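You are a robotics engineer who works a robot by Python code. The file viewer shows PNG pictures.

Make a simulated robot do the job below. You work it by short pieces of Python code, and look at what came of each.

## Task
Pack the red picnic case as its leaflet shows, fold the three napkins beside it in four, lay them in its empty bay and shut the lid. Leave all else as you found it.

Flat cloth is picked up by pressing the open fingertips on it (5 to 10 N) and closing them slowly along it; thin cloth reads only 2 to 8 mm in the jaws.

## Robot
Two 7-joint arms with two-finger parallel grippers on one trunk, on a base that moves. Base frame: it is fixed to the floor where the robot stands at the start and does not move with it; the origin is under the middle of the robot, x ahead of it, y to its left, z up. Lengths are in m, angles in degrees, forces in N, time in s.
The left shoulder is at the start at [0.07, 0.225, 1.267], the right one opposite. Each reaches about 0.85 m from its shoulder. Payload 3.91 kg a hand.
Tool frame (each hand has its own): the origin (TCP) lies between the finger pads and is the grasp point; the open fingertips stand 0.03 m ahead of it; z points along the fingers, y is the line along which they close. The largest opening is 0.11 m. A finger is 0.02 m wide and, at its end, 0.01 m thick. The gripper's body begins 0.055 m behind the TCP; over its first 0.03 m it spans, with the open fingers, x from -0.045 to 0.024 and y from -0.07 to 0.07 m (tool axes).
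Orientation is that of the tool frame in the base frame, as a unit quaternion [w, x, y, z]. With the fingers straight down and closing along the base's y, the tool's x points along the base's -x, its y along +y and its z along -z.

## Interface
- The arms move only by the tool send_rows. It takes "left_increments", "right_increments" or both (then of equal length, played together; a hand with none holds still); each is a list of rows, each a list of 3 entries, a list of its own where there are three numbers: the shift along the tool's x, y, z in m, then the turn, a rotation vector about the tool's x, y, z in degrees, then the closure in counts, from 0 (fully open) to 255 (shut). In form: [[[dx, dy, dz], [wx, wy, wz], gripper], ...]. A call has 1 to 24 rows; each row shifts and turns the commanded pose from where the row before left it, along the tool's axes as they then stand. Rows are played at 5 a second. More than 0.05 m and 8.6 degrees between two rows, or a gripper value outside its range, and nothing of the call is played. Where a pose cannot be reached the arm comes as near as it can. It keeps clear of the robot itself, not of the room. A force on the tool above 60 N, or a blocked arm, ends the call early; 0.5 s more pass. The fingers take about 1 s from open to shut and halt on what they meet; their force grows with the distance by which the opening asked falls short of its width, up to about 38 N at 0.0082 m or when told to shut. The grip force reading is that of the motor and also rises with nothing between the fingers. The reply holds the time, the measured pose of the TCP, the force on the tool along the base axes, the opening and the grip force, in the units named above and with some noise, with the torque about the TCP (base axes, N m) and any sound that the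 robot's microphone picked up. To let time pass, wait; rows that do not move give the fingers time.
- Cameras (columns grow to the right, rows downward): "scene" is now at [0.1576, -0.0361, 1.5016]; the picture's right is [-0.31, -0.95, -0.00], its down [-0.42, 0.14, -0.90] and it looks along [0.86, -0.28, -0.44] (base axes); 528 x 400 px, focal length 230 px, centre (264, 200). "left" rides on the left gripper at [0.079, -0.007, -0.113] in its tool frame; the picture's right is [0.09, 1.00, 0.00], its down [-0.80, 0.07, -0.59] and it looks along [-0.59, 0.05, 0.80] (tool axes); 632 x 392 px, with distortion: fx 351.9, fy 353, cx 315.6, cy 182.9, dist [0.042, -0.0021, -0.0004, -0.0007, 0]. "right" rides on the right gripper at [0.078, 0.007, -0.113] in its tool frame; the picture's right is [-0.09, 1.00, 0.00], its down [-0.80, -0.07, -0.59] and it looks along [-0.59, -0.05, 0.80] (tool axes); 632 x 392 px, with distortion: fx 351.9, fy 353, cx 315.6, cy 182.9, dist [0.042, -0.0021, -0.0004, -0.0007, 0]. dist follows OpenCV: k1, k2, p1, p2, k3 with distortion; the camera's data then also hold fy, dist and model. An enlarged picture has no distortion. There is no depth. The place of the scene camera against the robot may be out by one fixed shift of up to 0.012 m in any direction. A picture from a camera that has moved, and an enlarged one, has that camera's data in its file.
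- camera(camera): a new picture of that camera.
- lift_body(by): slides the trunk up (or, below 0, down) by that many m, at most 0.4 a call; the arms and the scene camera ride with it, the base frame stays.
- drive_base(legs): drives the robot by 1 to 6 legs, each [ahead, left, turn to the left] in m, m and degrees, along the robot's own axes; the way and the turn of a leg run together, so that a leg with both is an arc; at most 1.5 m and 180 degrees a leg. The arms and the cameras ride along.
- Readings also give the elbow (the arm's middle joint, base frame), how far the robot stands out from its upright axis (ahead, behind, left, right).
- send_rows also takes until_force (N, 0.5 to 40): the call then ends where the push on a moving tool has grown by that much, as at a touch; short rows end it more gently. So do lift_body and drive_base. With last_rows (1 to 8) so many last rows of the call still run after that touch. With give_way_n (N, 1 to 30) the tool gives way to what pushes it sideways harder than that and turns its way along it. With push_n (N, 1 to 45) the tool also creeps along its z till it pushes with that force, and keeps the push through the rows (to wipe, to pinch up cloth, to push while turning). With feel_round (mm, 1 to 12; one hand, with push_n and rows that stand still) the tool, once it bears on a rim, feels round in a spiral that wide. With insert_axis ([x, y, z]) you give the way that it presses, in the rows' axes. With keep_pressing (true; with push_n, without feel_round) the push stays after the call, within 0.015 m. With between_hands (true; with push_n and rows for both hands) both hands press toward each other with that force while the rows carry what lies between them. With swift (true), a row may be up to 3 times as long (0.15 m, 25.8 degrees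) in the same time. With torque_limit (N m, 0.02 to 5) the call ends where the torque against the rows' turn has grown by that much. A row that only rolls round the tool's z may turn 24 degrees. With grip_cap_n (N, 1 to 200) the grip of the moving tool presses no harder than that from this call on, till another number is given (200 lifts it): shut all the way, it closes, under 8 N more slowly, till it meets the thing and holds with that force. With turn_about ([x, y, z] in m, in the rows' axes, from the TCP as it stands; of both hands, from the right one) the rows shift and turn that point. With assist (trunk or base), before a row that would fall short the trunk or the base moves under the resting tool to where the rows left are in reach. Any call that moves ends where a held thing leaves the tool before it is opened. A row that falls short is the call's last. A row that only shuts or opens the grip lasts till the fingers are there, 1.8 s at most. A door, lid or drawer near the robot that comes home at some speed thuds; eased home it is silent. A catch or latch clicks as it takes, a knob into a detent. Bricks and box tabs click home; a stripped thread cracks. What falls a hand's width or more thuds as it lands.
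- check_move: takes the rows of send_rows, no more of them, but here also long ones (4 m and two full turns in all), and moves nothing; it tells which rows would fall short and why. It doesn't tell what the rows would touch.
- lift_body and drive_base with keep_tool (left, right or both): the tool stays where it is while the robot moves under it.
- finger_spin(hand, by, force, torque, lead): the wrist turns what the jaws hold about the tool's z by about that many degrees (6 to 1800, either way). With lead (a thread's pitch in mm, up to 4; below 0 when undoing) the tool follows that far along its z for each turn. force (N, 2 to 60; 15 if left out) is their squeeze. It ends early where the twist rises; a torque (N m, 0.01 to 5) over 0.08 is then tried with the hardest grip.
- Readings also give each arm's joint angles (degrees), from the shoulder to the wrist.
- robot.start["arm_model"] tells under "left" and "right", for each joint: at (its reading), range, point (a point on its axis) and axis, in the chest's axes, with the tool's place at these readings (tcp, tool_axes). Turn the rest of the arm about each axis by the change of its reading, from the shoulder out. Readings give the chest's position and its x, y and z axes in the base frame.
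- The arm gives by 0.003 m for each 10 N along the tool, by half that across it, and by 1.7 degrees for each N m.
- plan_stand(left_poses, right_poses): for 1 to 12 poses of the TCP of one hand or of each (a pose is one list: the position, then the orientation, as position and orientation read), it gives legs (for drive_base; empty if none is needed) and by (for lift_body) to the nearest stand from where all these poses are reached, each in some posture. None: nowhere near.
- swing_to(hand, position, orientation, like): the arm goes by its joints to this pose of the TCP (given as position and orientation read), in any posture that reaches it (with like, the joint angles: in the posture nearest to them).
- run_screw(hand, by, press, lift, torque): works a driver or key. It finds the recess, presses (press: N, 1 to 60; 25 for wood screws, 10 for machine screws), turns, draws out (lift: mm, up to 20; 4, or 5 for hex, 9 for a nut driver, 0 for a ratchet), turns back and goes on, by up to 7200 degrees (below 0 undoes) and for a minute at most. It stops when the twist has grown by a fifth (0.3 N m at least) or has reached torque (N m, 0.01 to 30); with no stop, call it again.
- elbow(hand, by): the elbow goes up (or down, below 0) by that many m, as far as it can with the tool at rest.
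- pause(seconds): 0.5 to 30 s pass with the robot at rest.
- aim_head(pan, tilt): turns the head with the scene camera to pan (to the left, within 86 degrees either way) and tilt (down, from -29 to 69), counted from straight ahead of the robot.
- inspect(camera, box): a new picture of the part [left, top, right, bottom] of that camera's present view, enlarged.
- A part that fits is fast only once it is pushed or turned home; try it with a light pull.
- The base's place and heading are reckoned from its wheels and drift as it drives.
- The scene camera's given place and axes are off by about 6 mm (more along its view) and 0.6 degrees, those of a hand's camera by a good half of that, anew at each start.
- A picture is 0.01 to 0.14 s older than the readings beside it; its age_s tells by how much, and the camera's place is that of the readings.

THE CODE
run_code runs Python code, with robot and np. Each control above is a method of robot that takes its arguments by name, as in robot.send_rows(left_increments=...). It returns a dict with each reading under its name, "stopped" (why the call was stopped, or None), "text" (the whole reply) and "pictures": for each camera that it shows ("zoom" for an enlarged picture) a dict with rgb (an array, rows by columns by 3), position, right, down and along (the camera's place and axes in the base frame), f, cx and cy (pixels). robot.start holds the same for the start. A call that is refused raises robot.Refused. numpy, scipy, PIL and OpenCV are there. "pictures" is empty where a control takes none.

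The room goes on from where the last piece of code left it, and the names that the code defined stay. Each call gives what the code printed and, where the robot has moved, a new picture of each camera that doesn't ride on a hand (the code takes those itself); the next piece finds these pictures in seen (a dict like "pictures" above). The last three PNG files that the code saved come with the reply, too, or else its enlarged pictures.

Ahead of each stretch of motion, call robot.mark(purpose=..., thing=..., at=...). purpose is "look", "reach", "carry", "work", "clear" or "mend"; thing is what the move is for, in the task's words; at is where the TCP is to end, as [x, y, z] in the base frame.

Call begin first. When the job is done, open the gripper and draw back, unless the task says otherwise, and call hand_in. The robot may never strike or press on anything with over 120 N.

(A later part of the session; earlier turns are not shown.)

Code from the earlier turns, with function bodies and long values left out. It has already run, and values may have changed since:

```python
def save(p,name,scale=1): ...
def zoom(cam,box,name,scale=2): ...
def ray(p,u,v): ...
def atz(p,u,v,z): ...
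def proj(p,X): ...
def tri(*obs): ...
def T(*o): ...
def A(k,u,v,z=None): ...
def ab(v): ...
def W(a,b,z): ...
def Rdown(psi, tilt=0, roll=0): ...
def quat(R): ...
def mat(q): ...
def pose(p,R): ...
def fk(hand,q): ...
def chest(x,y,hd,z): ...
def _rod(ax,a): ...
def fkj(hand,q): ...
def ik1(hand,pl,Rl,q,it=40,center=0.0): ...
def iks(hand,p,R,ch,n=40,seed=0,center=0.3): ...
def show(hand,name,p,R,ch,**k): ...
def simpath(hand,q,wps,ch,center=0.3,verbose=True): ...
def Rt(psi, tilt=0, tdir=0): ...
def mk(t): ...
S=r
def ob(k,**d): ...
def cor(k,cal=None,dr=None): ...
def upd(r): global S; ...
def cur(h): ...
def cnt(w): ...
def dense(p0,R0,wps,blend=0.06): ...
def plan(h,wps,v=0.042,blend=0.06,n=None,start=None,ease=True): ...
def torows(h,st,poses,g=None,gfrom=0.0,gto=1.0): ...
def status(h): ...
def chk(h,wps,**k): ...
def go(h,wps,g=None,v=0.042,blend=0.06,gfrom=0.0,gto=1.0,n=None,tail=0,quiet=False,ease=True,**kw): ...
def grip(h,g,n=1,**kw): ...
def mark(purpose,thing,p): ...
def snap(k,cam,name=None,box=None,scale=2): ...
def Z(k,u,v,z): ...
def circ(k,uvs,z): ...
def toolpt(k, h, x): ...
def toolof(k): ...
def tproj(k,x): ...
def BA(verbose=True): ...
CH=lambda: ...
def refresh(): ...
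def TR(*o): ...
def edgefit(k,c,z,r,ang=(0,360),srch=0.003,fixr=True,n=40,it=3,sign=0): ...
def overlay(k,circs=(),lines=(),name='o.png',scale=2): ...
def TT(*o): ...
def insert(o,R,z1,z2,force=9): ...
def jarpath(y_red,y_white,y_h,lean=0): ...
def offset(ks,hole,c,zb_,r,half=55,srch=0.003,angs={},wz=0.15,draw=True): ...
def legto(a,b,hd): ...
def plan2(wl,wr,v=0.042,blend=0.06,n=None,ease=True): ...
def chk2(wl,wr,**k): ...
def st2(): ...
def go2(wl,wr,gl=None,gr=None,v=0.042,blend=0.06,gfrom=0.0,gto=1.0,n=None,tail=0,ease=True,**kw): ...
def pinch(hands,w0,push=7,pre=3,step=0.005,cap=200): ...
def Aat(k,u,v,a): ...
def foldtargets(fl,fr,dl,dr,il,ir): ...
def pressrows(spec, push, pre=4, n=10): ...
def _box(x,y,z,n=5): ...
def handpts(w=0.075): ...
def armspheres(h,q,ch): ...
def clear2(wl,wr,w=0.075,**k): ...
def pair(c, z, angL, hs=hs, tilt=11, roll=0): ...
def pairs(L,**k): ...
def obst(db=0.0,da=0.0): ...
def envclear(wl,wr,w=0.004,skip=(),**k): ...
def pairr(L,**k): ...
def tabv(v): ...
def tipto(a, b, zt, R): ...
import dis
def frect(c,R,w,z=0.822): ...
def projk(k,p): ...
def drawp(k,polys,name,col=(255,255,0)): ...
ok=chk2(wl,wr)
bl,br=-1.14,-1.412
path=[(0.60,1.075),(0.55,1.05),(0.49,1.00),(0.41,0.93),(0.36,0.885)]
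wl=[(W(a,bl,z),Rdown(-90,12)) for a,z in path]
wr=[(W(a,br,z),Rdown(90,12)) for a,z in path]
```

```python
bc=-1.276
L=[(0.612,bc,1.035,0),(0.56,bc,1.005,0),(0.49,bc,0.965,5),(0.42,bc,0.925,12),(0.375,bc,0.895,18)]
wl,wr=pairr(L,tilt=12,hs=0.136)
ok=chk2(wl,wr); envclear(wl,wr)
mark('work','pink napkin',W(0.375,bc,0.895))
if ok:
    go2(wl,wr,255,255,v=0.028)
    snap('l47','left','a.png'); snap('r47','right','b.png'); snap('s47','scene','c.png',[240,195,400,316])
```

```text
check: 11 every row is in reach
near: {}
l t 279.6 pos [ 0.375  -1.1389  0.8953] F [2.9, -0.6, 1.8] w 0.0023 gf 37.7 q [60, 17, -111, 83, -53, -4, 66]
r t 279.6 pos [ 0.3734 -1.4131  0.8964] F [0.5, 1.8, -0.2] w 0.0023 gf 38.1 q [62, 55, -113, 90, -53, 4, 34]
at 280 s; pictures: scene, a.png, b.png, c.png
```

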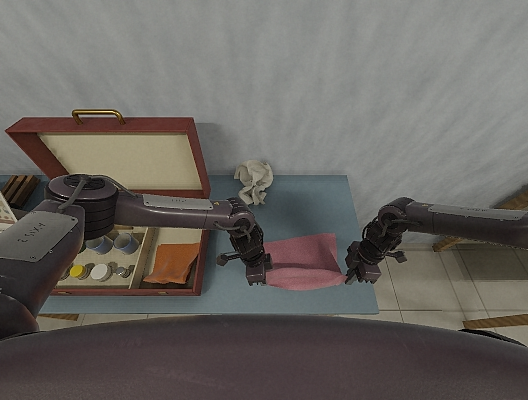

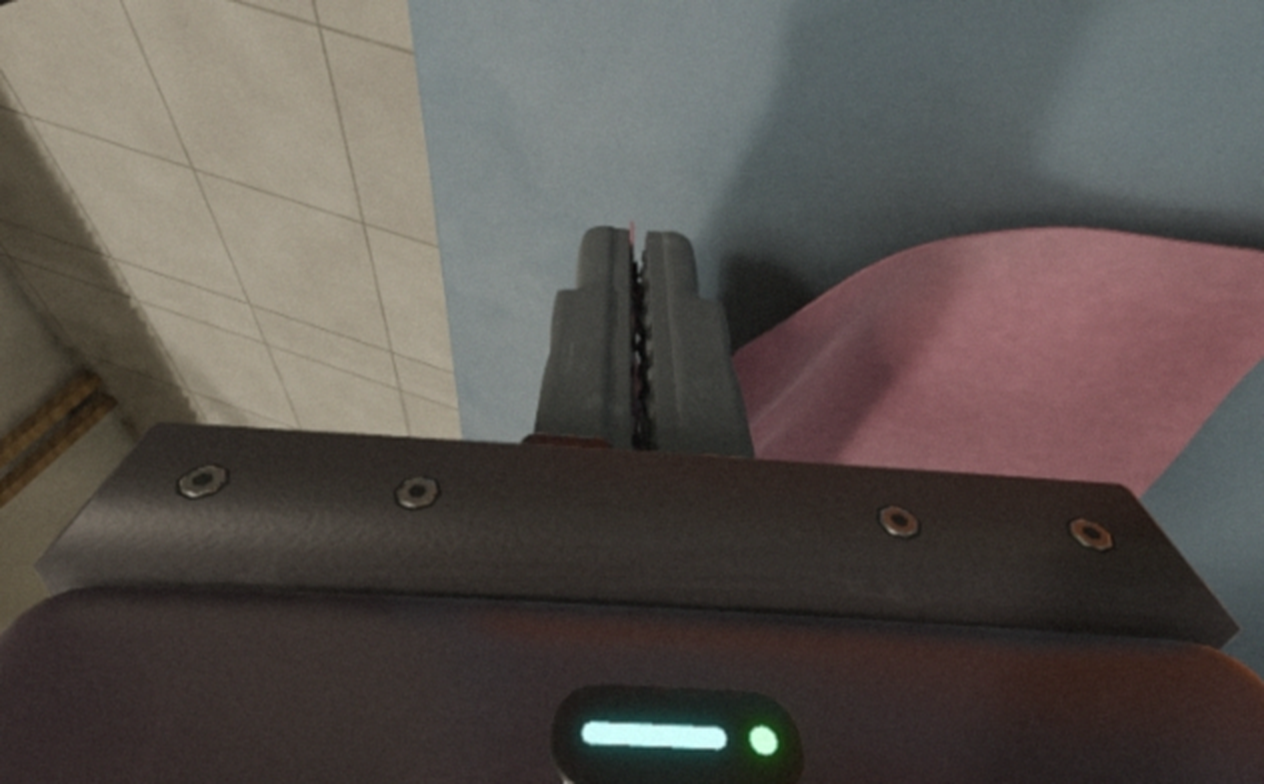

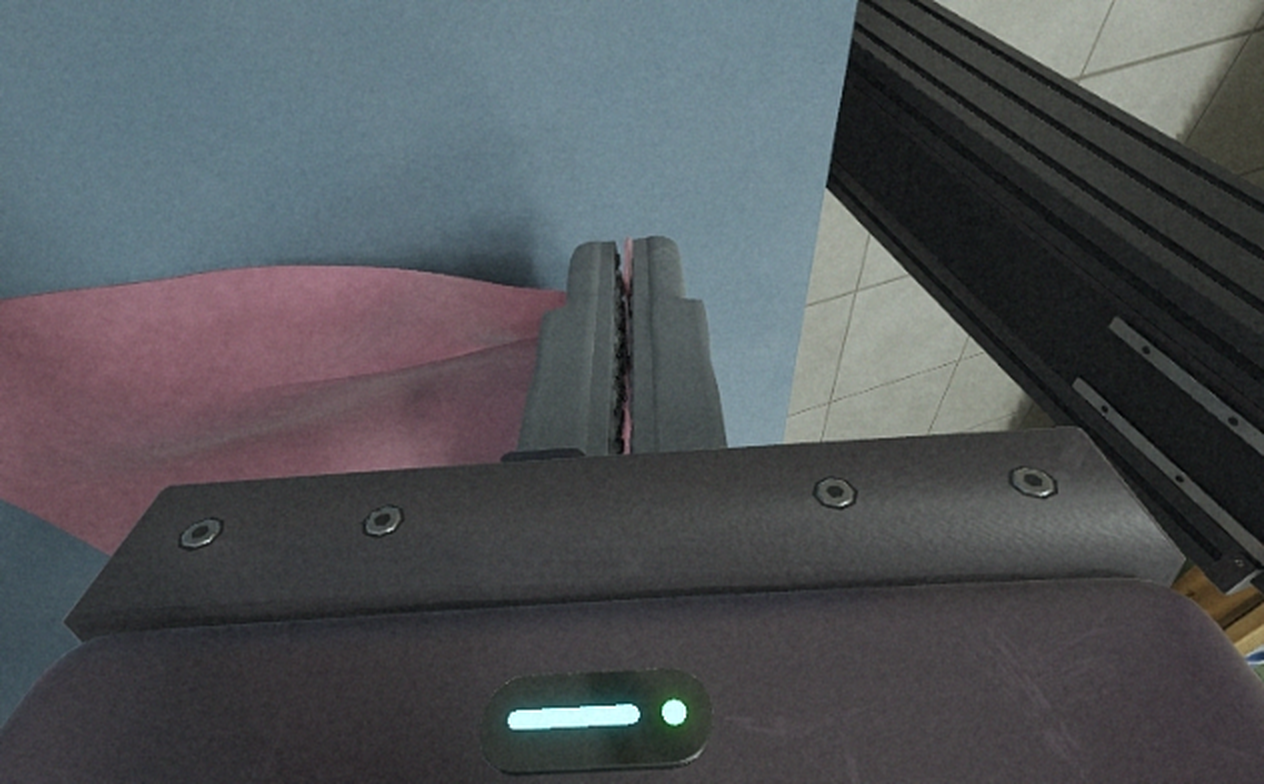

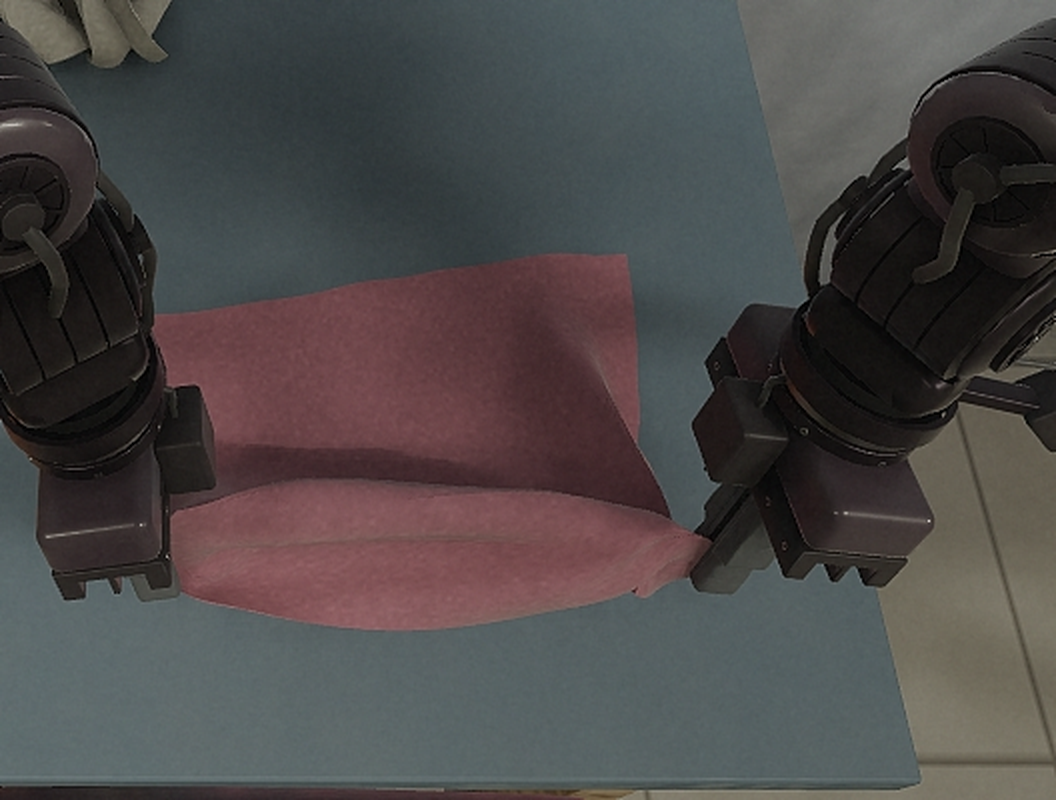

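```python
print('FR',Z('s47',627,255,0.821))
print('far edge',[Z('s47',*uv,0.821)[:2] for uv in [(540,255),(440,270),(300,294),(160,314)]])
print('right edge',[Z('s47',*uv,0.821)[:2] for uv in [(636,340),(638,430)]])
print('left edge',[Z('l47',*uv,0.821)[:2] for uv in [(1262,250),(1160,236),(1060,227)]])
print('far edge l',[Z('l47',*uv,0.821)[:2] for uv in [(1262,358),(1146,495)]])
print('right edge r',[Z('r47',*uv,0.821)[:2] for uv in [(2,300),(150,280),(280,265)]],[Z('r47',*uv,0.821)[:2] for uv in [(2,500),(110,555)]])
```

```text
FR [ 0.5469 -1.4141  0.821 ]
far edge [array([ 0.5478, -1.3648]), array([ 0.5398, -1.3071]), array([ 0.5269, -1.2272]), array([ 0.5166, -1.1488])]
right edge [array([ 0.4965, -1.4098]), array([ 0.4465, -1.4016])]
left edge [array([ 0.4955, -1.1302]), array([ 0.4763, -1.1325]), array([ 0.4566, -1.1361])]
far edge l [array([ 0.5144, -1.1574]), array([ 0.5231, -1.2161])]
right edge r [array([ 0.5032, -1.4129]), array([ 0.4737, -1.4086]), array([ 0.445 , -1.4035])] [array([ 0.545 , -1.3502]), array([ 0.5391, -1.3115])]
at 280 s; pictures: none, as the robot has not moved
```

```python
mark('clear','pink napkin',W(0.36,bc,0.92))
wl,wr=pairr([(0.358,bc,0.868,10)],tilt=12,hs=0.136)
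go2(wl,wr,255,255,n=3)
wl,wr=pairr([(0.358,bc,0.868,8)],tilt=12,hs=0.136)
go2(wl,wr,cnt(0.074),cnt(0.074),n=3,tail=1)
FL=np.array([0.510,-1.128]); FR=np.array([0.547,-1.414])
def cornerposes(FL,FR,z,d=0.046,i=0.017,tilt=0):
    e=(FR-FL)/np.linalg.norm(FR-FL); m=np.array([-e[1],e[0]]); an=np.degrees(np.arctan2(m[1],m[0]))
    pl=FL-d*m+i*e; pr=FR-d*m-i*e
    RL=Rdown(-90+an,tilt); RR=Rdown(90+an,tilt)
    return (tipto(*pl,z-0.03,RL),RL),(tipto(*pr,z-0.03,RR),RR),an
a_,b_,an=cornerposes(FL,FR,0.925,tilt=5); print(an,ab(a_[0]),ab(b_[0]))
wl,wr=pairr([(0.365,bc,0.94,0)],tilt=10,hs=0.145)
wl=wl+[a_]; wr=wr+[b_]
ok=chk2(wl,wr)
mark('reach','pink napkin',W(0.48,bc,0.85))
if ok:
    go2(wl,wr,cnt(0.074),cnt(0.074),v=0.035)
    snap('l48','left','a.png'); snap('r48','right','b.png'); snap('s48','scene','c.png',[240,195,400,316])
```

```text
l t 280.7 pos [ 0.3586 -1.14    0.8682] F [0.9, 0.2, 1.1] w 0.0023 gf 38.4 q [57, 17, -114, 86, -46, -15, 65]
r t 280.7 pos [ 0.3577 -1.4121  0.8678] F [1.5, 0.5, 0.5] w 0.0023 gf 37.4 q [57, 58, -114, 94, -41, -4, 31]
l t 282.0 pos [ 0.3574 -1.14    0.8677] F [0.9, 0.4, 1.2] w 0.0747 gf 0.1 q [57, 18, -114, 87, -45, -17, 65]
r t 282.0 pos [ 0.3586 -1.4122  0.8685] F [1.4, -0.2, 0.1] w 0.0741 gf 0.1 q [57, 59, -114, 95, -39, -7, 30]
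7.371448289578722 [ 0.4662 -1.1482  0.9249] [ 0.4995 -1.4056  0.9249]
check: 6 every row is in reach
l t 284.5 pos [ 0.4673 -1.1482  0.9251] F [-0.3, 0.5, 1.8] w 0.0747 gf 0.1 q [66, 12, -109, 81, -57, -19, 74]
r t 284.5 pos [ 0.4998 -1.4049  0.9243] F [1.3, -0.5, 0.5] w 0.0741 gf 0.0 q [70, 50, -111, 87, -50, -7, 28]
at 285 s; pictures: scene, a.png, b.png, c.png
```

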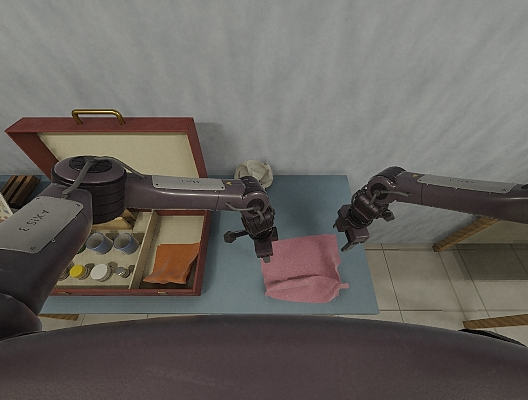

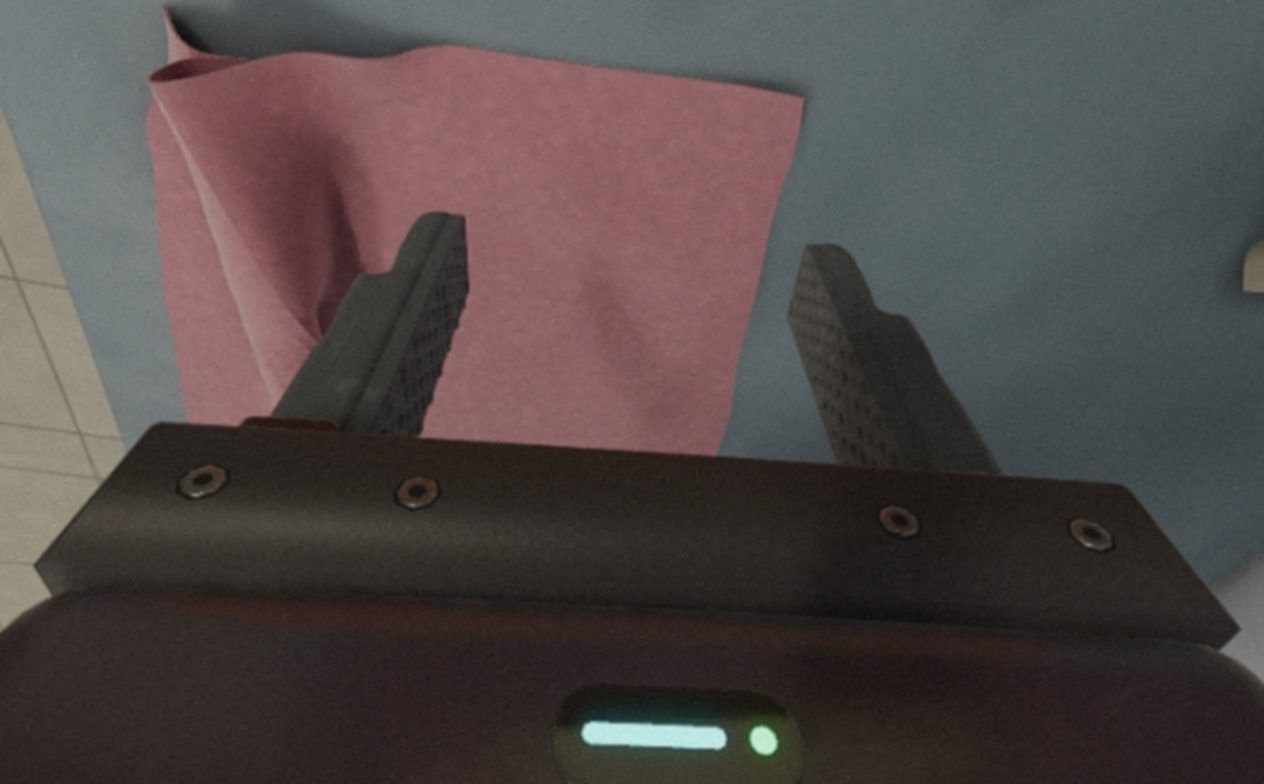

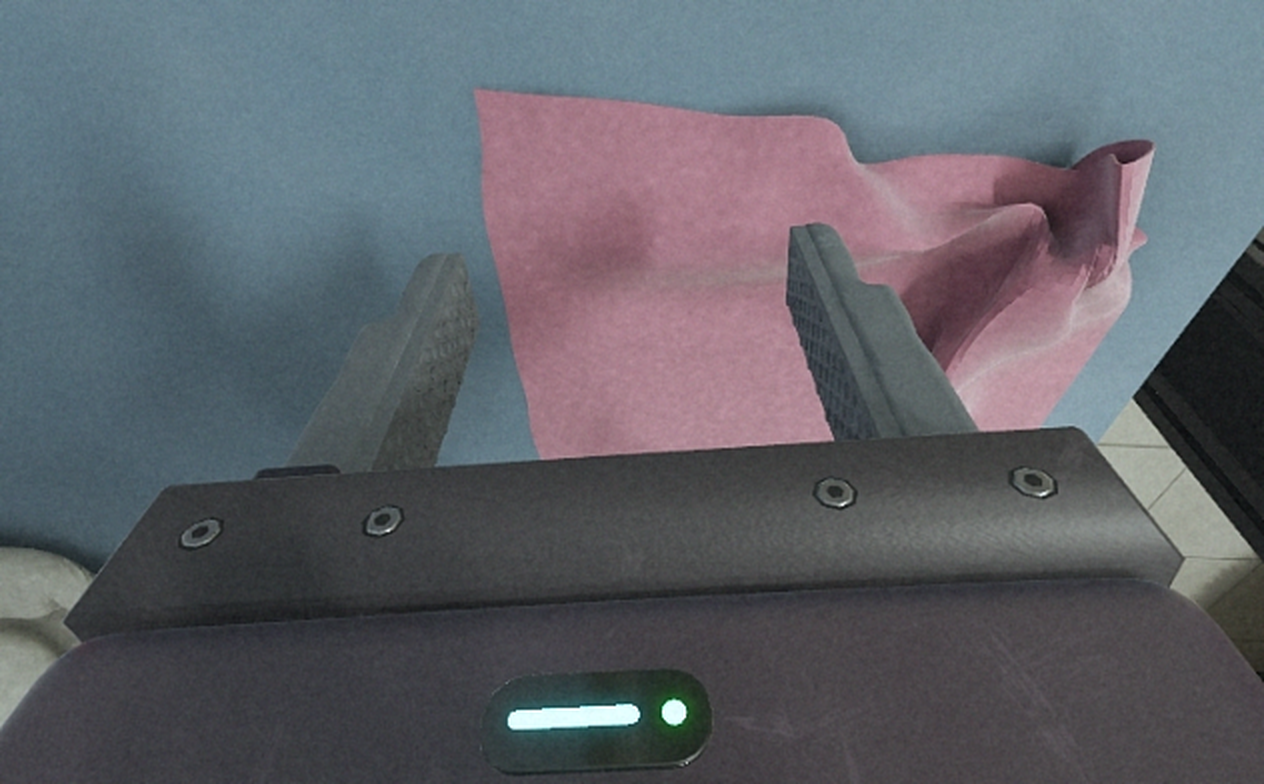

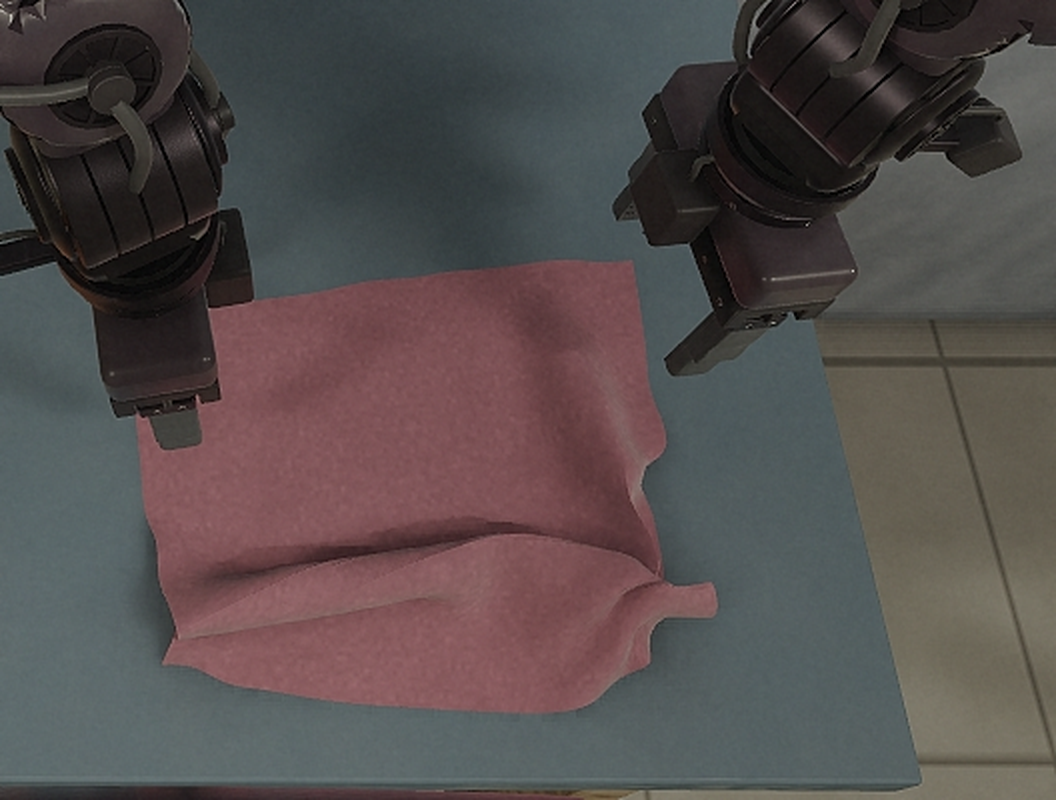

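```python
FL=Z('l48',804,98,0.821)[:2]; FR=Z('r48',475,89,0.821)[:2]; print(FL,FR,np.linalg.norm(FL-FR),Z('s48',633,261,0.821))
print([Z('l48',*uv,0.821)[:2] for uv in [(620,69),(460,46)]],[Z('r48',*uv,0.821)[:2] for uv in [(640,103),(760,116)]])
a_,b_,an=cornerposes(FL,FR,0.856,tilt=5,d=0.045,i=0.016); print(an,ab(a_[0]),ab(b_[0]))
pol=frect(ab(a_[0]+0.03*a_[1][:,2]),a_[1],0.074)+frect(ab(b_[0]+0.03*b_[1][:,2]),b_[1],0.074)
drawp('l48',pol,'a.png'); drawp('r48',pol,'b.png'); print(chk2([a_],[b_]))
```

```text
[ 0.514  -1.1304] [ 0.5446 -1.4178] 0.289046488455182 [ 0.5435 -1.4166  0.821 ]
[array([ 0.4593, -1.1339]), array([ 0.4143, -1.1377])] [array([ 0.4956, -1.4158]), array([ 0.4588, -1.4132])]
6.071869913483045 [ 0.4707 -1.1485  0.8559] [ 0.4984 -1.4093  0.8559]
check: 2 every row is in reach
True
at 285 s; pictures: scene, a.png, b.png
```

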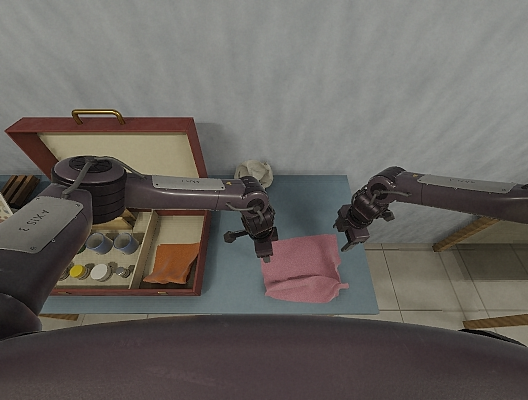

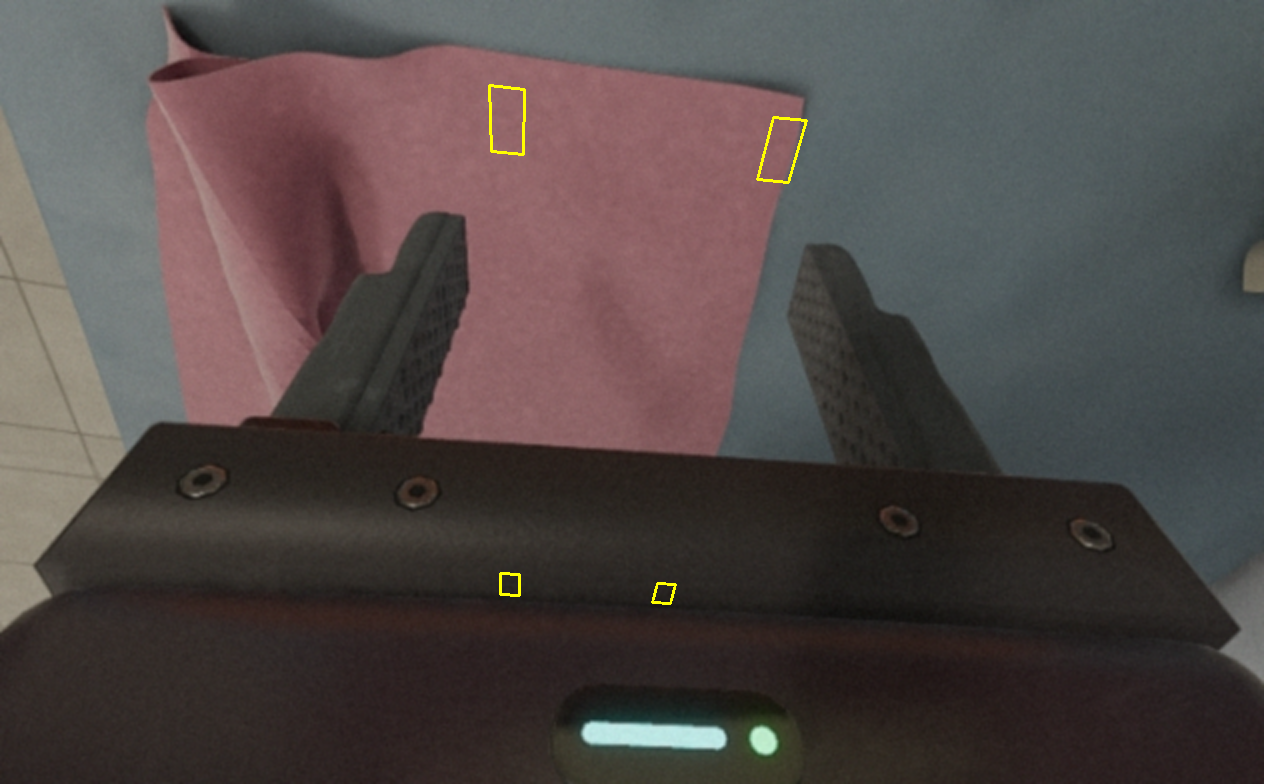

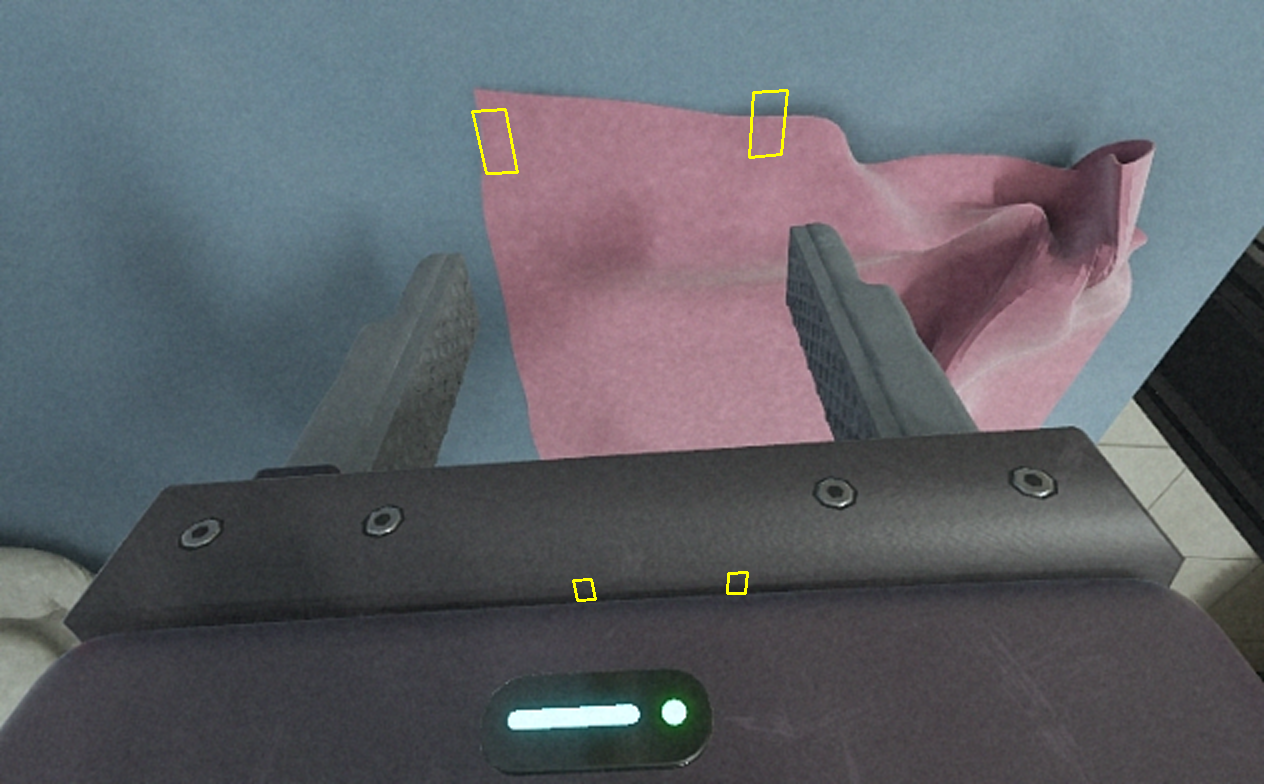

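```python
RL=Rdown(-86,5); RR=Rdown(87,5)
mark('reach','pink napkin',W(0.485,bc,0.85))
go2([(tipto(0.4693,-1.1497,0.826,RL),RL)],[(tipto(0.4995,-1.3994,0.826,RR),RR)],cnt(0.074),cnt(0.074),n=4)
mark('work','pink napkin',W(0.485,bc,0.85))
pinch(['left','right'],0.074,pre=5,push=8)
snap('l49','left','a.png'); snap('r49','right','b.png'); snap('s49','scene','c.png',[240,195,400,316])
```

```text
l t 286.4 pos [ 0.4688 -1.1471  0.857 ] F [2.0, 1.1, 1.4] w 0.0747 gf 0.0 q [60, 7, -112, 67, -50, -16, 64]
r t 286.4 pos [ 0.4991 -1.4027  0.8559] F [1.6, -0.2, 0.4] w 0.0741 gf 0.1 q [60, 43, -109, 75, -43, -8, 33]
l t 300.0 pos [ 0.4688 -1.1485  0.852 ] F [0.6, 1.2, 8.0] w 0.0024 gf 38.3 q [59, 6, -112, 65, -49, -16, 63]
r t 300.0 pos [ 0.4999 -1.4016  0.8522] F [1.1, 0.3, 7.7] w 0.0032 gf 4.1 q [59, 42, -109, 74, -43, -8, 33]
at 300 s; pictures: scene, a.png, b.png, c.png
```

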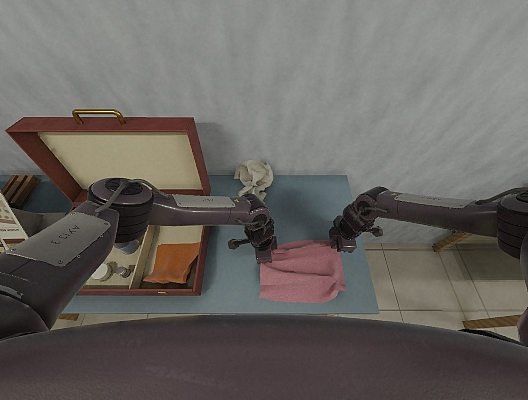

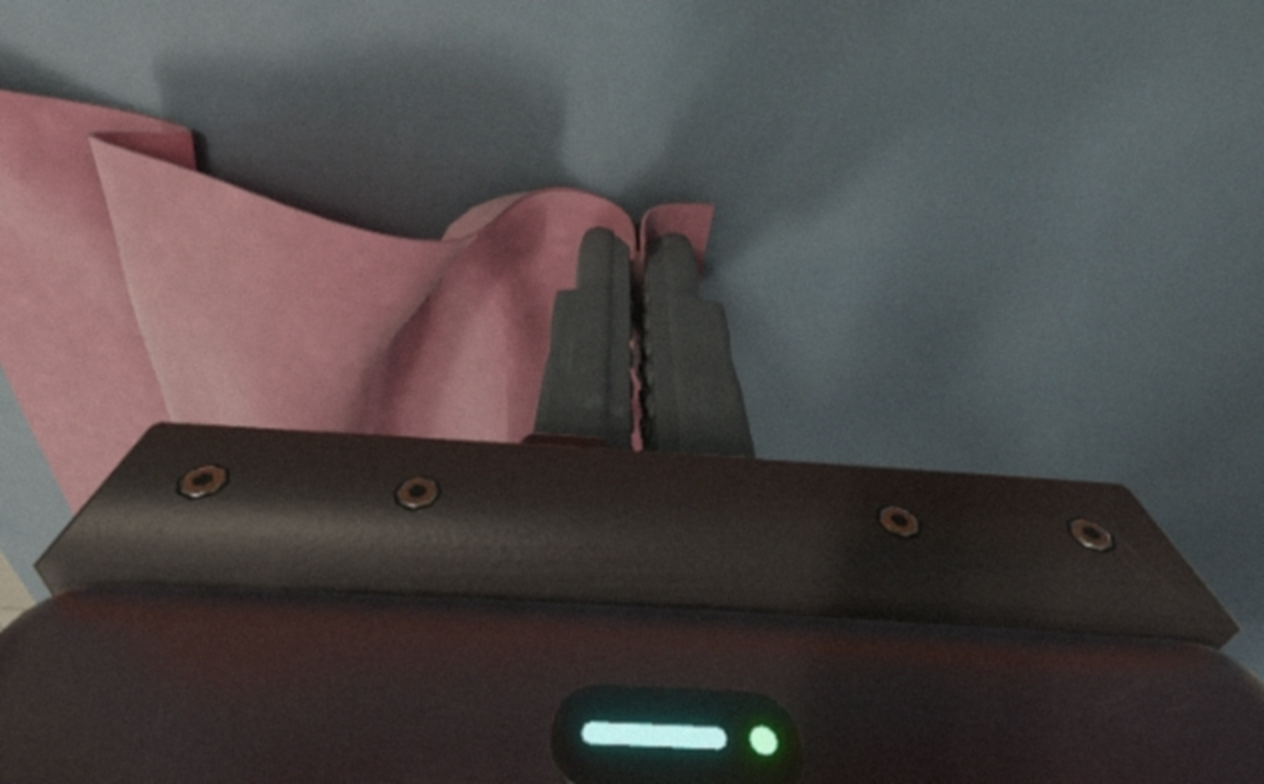

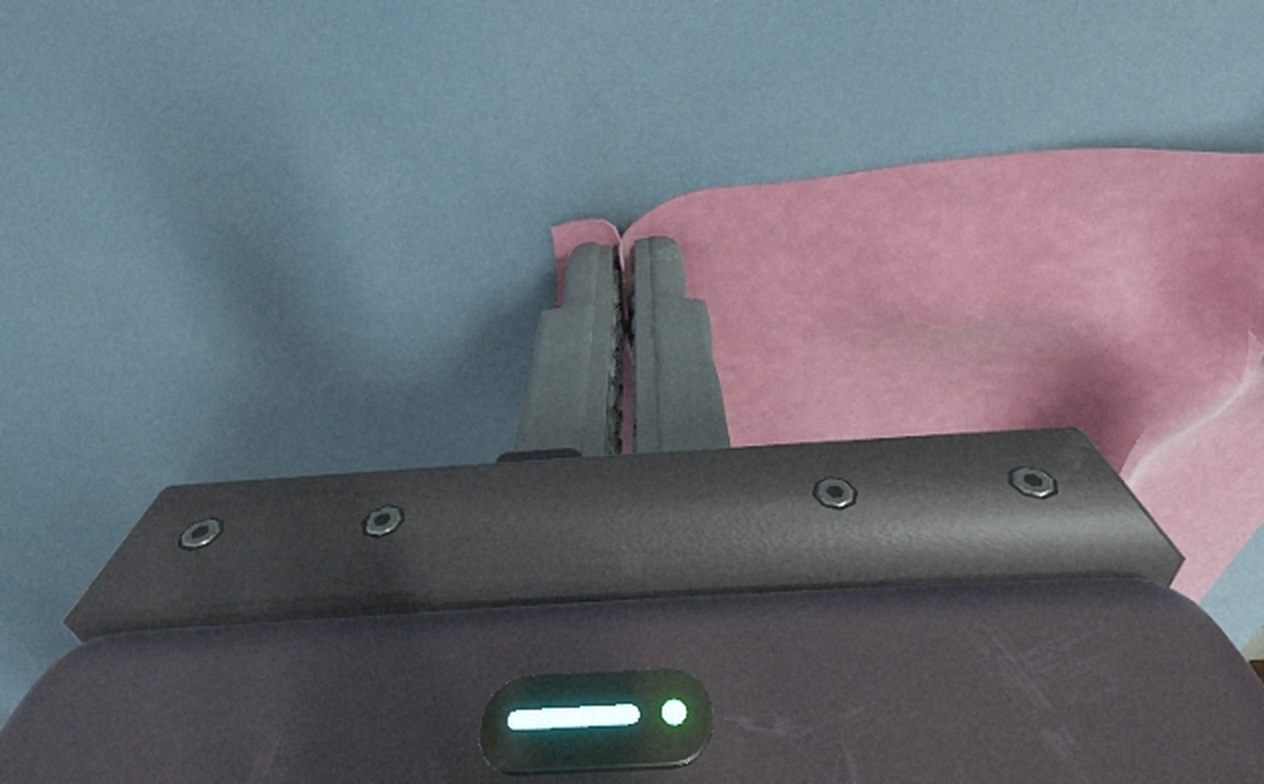

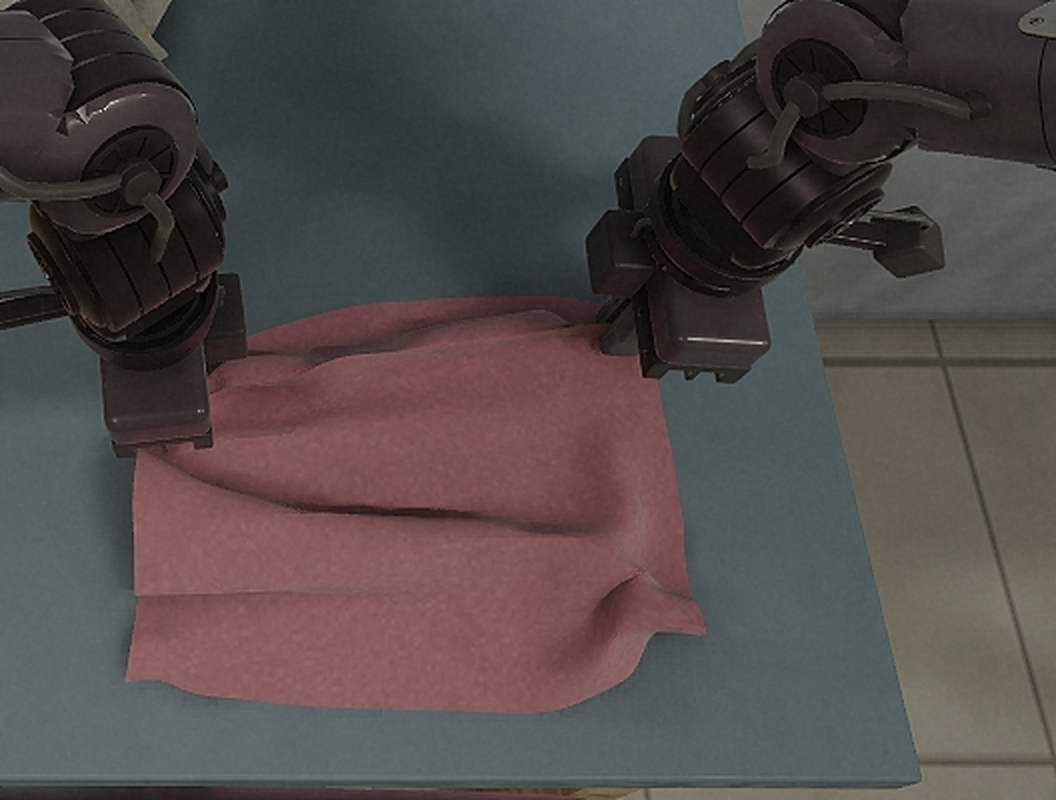

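```python
print(S['stopped'], S['text'][-300:])
bc=-1.19
wl=[(W(0.47,-1.146,0.90),Rdown(-87,7)),(W(0.52,-1.11,1.05),Rdown(-90,12)),(W(0.585,bc+0.132,1.13),Rdown(-90,14))]
wr=[(W(0.495,-1.402,0.90),Rdown(88,7)),(W(0.53,-1.372,1.05),Rdown(90,12)),(W(0.585,bc-0.132,1.13),Rdown(90,14))]
ok=chk2(wl,wr); envclear(wl,wr)
mark('work','pink napkin',W(0.585,bc,1.13))
if ok:
    go2(wl,wr,255,255,v=0.03)
    snap('l50','left','a.png'); snap('r50','right','b.png'); snap('s50','scene','c.png',[215,130,355,236])
```

```text
None [290.0, -220.0]
trunk travel left (down, up): [-0.937, 0.003]
robot x, y, heading: [0.4874, -1.0236, 20.8]
stands out: [0.49, 0.26, 0.32, 0.49]
chest position: [0.4907, -1.0259, 1.4415]
chest axes: [[0.9333, 0.359, -0.0029], [-0.359, 0.9333, 0.0007], [0.003, 0.0003, 1.0]]
head pan, tilt: [0.0, 58.0]
check: 10 every row is in reach
near: {('left', 'table'): (0.0207, 0), ('right', 'table'): (0.0202, 0)}
l t 303.8 pos [ 0.5845 -1.0564  1.1274] F [1.8, 0.8, 0.8] w 0.0024 gf 38.1 q [86, 33, -95, 90, -71, 4, 58]
r t 303.8 pos [ 0.584 -1.323  1.126] F [0.8, -0.6, 0.1] w 0.0021 gf 38.3 q [86, 46, -94, 91, -73, 7, 45]
at 305 s; pictures: scene, a.png, b.png, c.png
```

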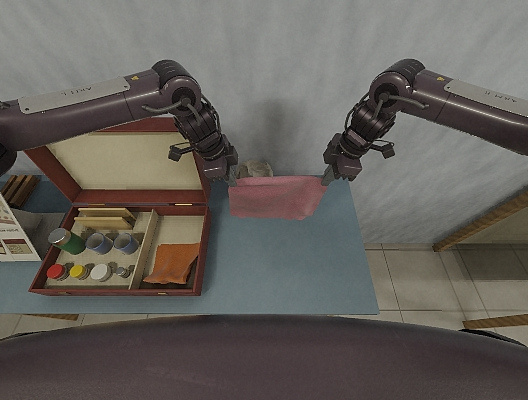

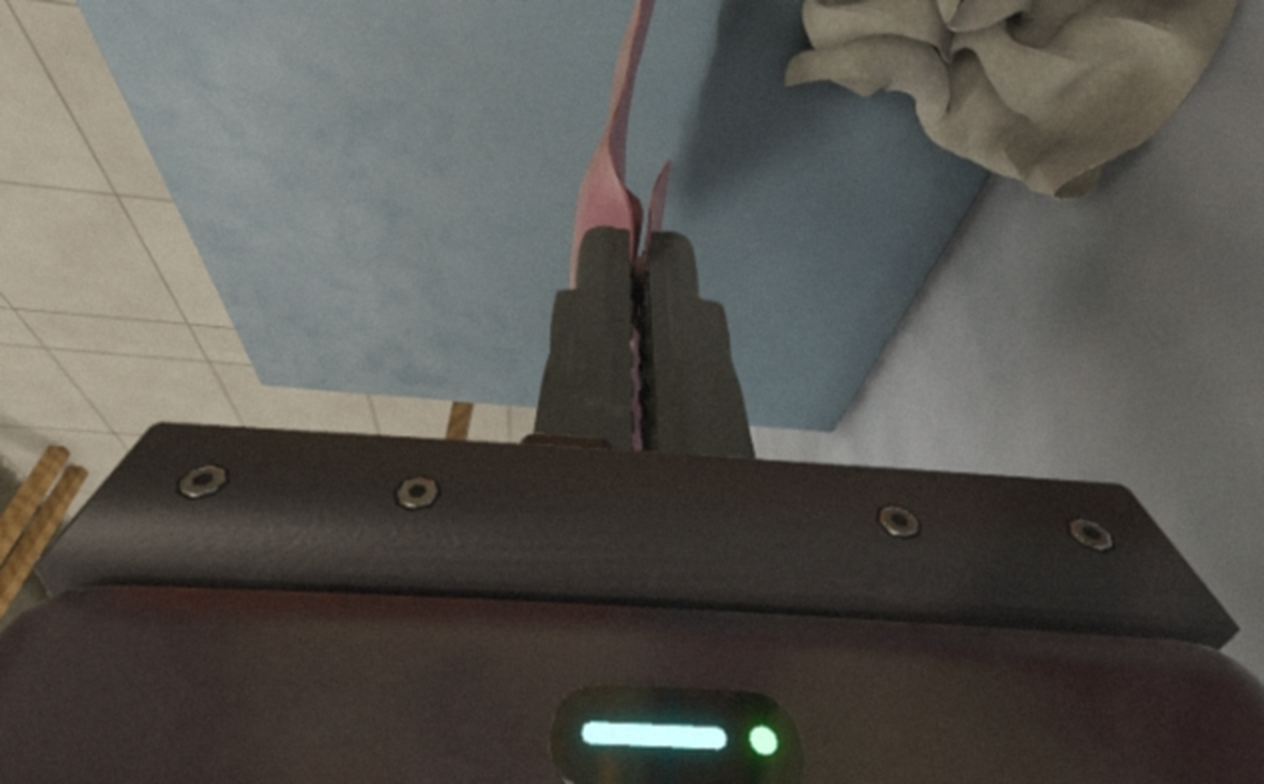

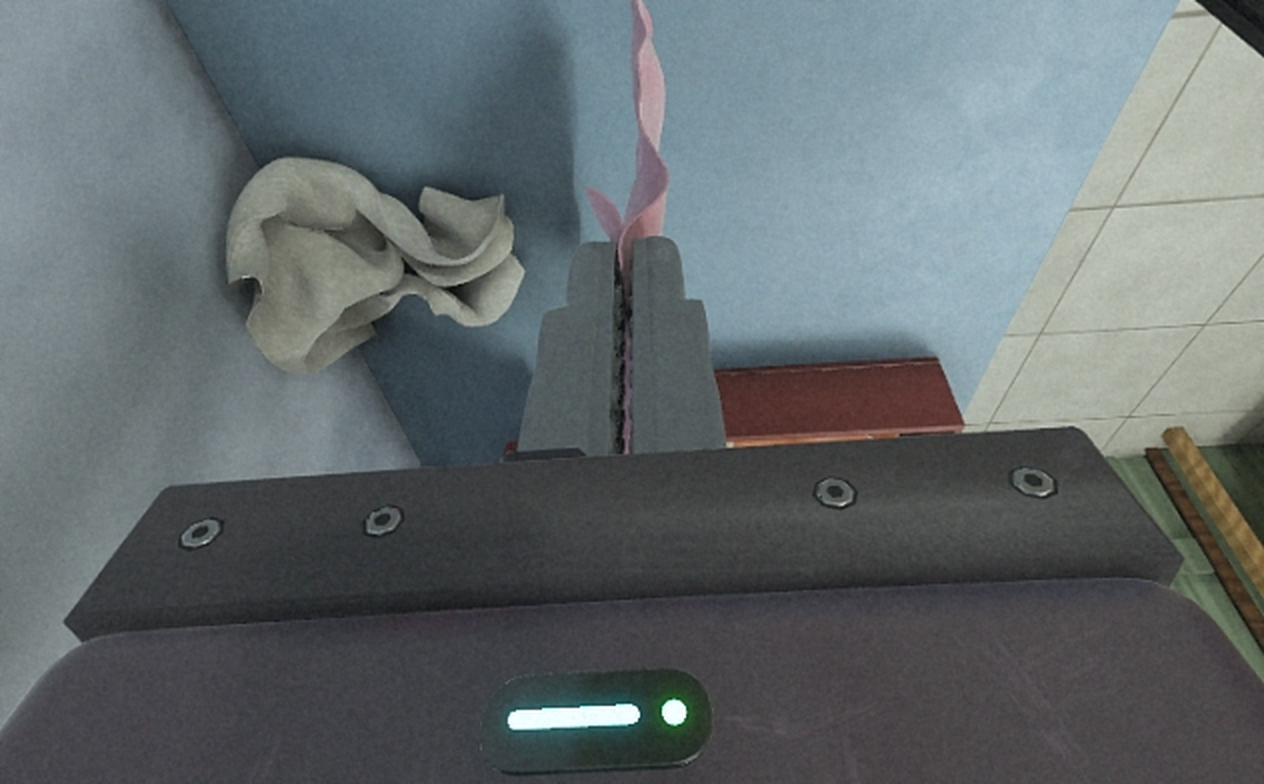

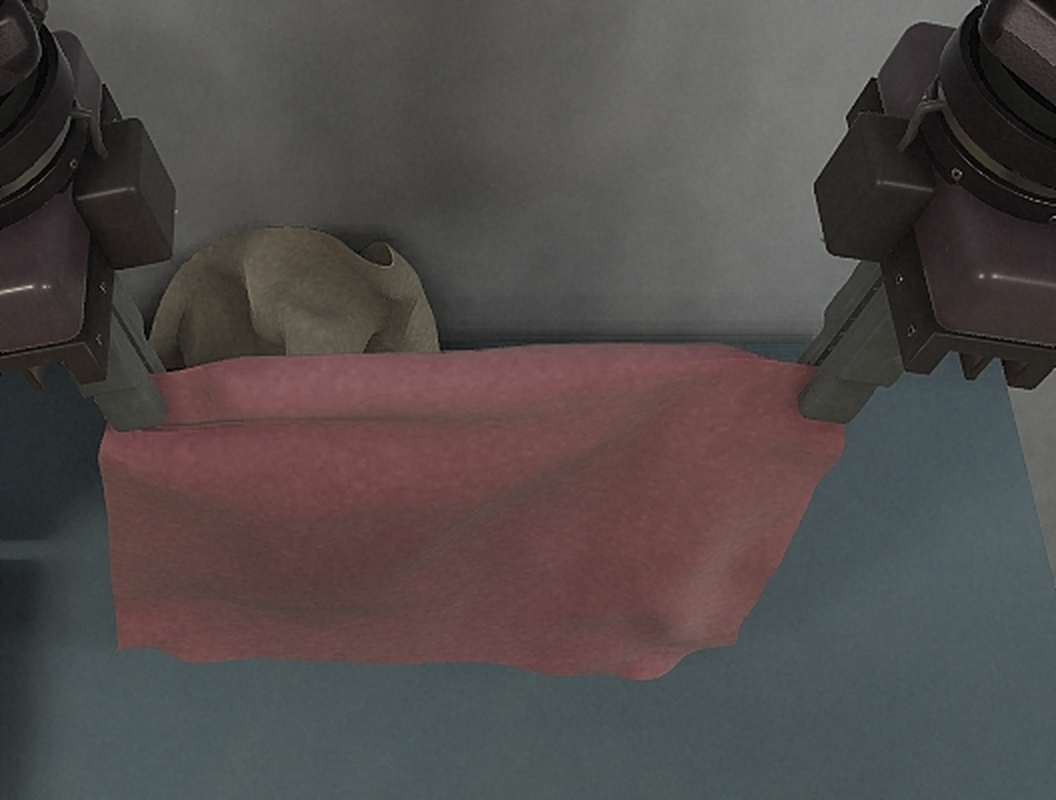

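```python
for uv in [(118,650),(400,662),(640,680),(738,642)]:
    print(uv,[Aat('s50',*uv,a) for a in (0.57,0.585,0.60)])
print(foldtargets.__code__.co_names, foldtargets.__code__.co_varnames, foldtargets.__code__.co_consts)
dis.dis(foldtargets)
```

```text
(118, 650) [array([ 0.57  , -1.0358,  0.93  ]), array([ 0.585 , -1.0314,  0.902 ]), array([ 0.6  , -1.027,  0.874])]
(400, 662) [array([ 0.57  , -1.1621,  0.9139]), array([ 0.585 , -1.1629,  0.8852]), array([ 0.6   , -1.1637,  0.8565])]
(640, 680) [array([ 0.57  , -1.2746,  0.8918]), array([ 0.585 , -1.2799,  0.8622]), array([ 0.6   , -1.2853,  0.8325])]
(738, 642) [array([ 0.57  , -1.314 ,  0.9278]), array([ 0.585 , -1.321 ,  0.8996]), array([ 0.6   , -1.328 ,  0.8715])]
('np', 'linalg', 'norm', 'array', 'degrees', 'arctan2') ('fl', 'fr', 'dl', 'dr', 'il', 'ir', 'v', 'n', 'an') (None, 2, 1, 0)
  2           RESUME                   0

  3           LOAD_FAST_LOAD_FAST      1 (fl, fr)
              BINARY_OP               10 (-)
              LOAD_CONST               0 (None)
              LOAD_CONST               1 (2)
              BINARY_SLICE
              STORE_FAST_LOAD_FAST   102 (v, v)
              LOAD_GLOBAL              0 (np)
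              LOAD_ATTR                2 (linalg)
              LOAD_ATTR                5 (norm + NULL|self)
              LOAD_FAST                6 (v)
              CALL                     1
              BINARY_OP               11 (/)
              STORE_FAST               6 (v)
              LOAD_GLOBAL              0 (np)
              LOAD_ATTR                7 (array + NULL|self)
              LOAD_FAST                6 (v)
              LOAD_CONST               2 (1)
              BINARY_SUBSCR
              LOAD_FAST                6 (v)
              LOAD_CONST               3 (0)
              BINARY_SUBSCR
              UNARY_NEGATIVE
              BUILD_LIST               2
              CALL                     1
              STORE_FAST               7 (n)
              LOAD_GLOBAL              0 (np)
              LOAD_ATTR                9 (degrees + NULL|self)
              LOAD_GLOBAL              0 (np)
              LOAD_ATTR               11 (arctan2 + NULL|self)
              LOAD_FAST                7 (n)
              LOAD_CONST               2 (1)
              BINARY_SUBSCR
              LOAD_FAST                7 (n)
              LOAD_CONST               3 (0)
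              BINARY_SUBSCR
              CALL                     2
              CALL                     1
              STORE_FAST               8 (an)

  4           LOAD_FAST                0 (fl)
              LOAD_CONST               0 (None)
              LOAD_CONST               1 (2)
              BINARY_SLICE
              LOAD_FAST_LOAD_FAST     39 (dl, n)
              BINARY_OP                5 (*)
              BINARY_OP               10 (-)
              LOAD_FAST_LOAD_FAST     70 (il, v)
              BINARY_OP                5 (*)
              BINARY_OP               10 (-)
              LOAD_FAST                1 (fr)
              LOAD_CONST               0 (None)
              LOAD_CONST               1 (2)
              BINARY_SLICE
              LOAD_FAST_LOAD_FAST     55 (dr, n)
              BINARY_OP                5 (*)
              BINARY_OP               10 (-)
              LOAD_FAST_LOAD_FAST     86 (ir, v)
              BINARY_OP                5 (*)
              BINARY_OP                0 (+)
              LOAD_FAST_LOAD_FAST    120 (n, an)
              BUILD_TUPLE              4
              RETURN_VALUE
at 305 s; pictures: none, as the robot has not moved
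```

```python
L=[(0.582,bc,1.075,0),(0.545,bc,1.045,0),(0.47,bc,0.99,0),(0.39,bc,0.945,0)]
wl,wr=pairr(L,tilt=10,hs=0.132)
ok=chk2(wl,wr); envclear(wl,wr)
mark('work','pink napkin',W(0.39,bc,0.945))
if ok:
    go2(wl,wr,255,255,v=0.028)
    snap('l51','left','a.png'); snap('r51','right','b.png'); snap('s51','scene','c.png',[205,195,365,316])
```

```text
check: 9 every row is in reach
near: {}
l t 307.9 pos [ 0.3897 -1.0578  0.9444] F [1.5, 1.5, 0.8] w 0.0024 gf 37.7 q [66, 37, -112, 108, -49, -26, 63]
r t 307.9 pos [ 0.3904 -1.3214  0.9458] F [1.7, -0.2, -0.7] w 0.0021 gf 37.7 q [63, 56, -108, 112, -47, -21, 45]
at 308 s; pictures: scene, a.png, b.png, c.png
```

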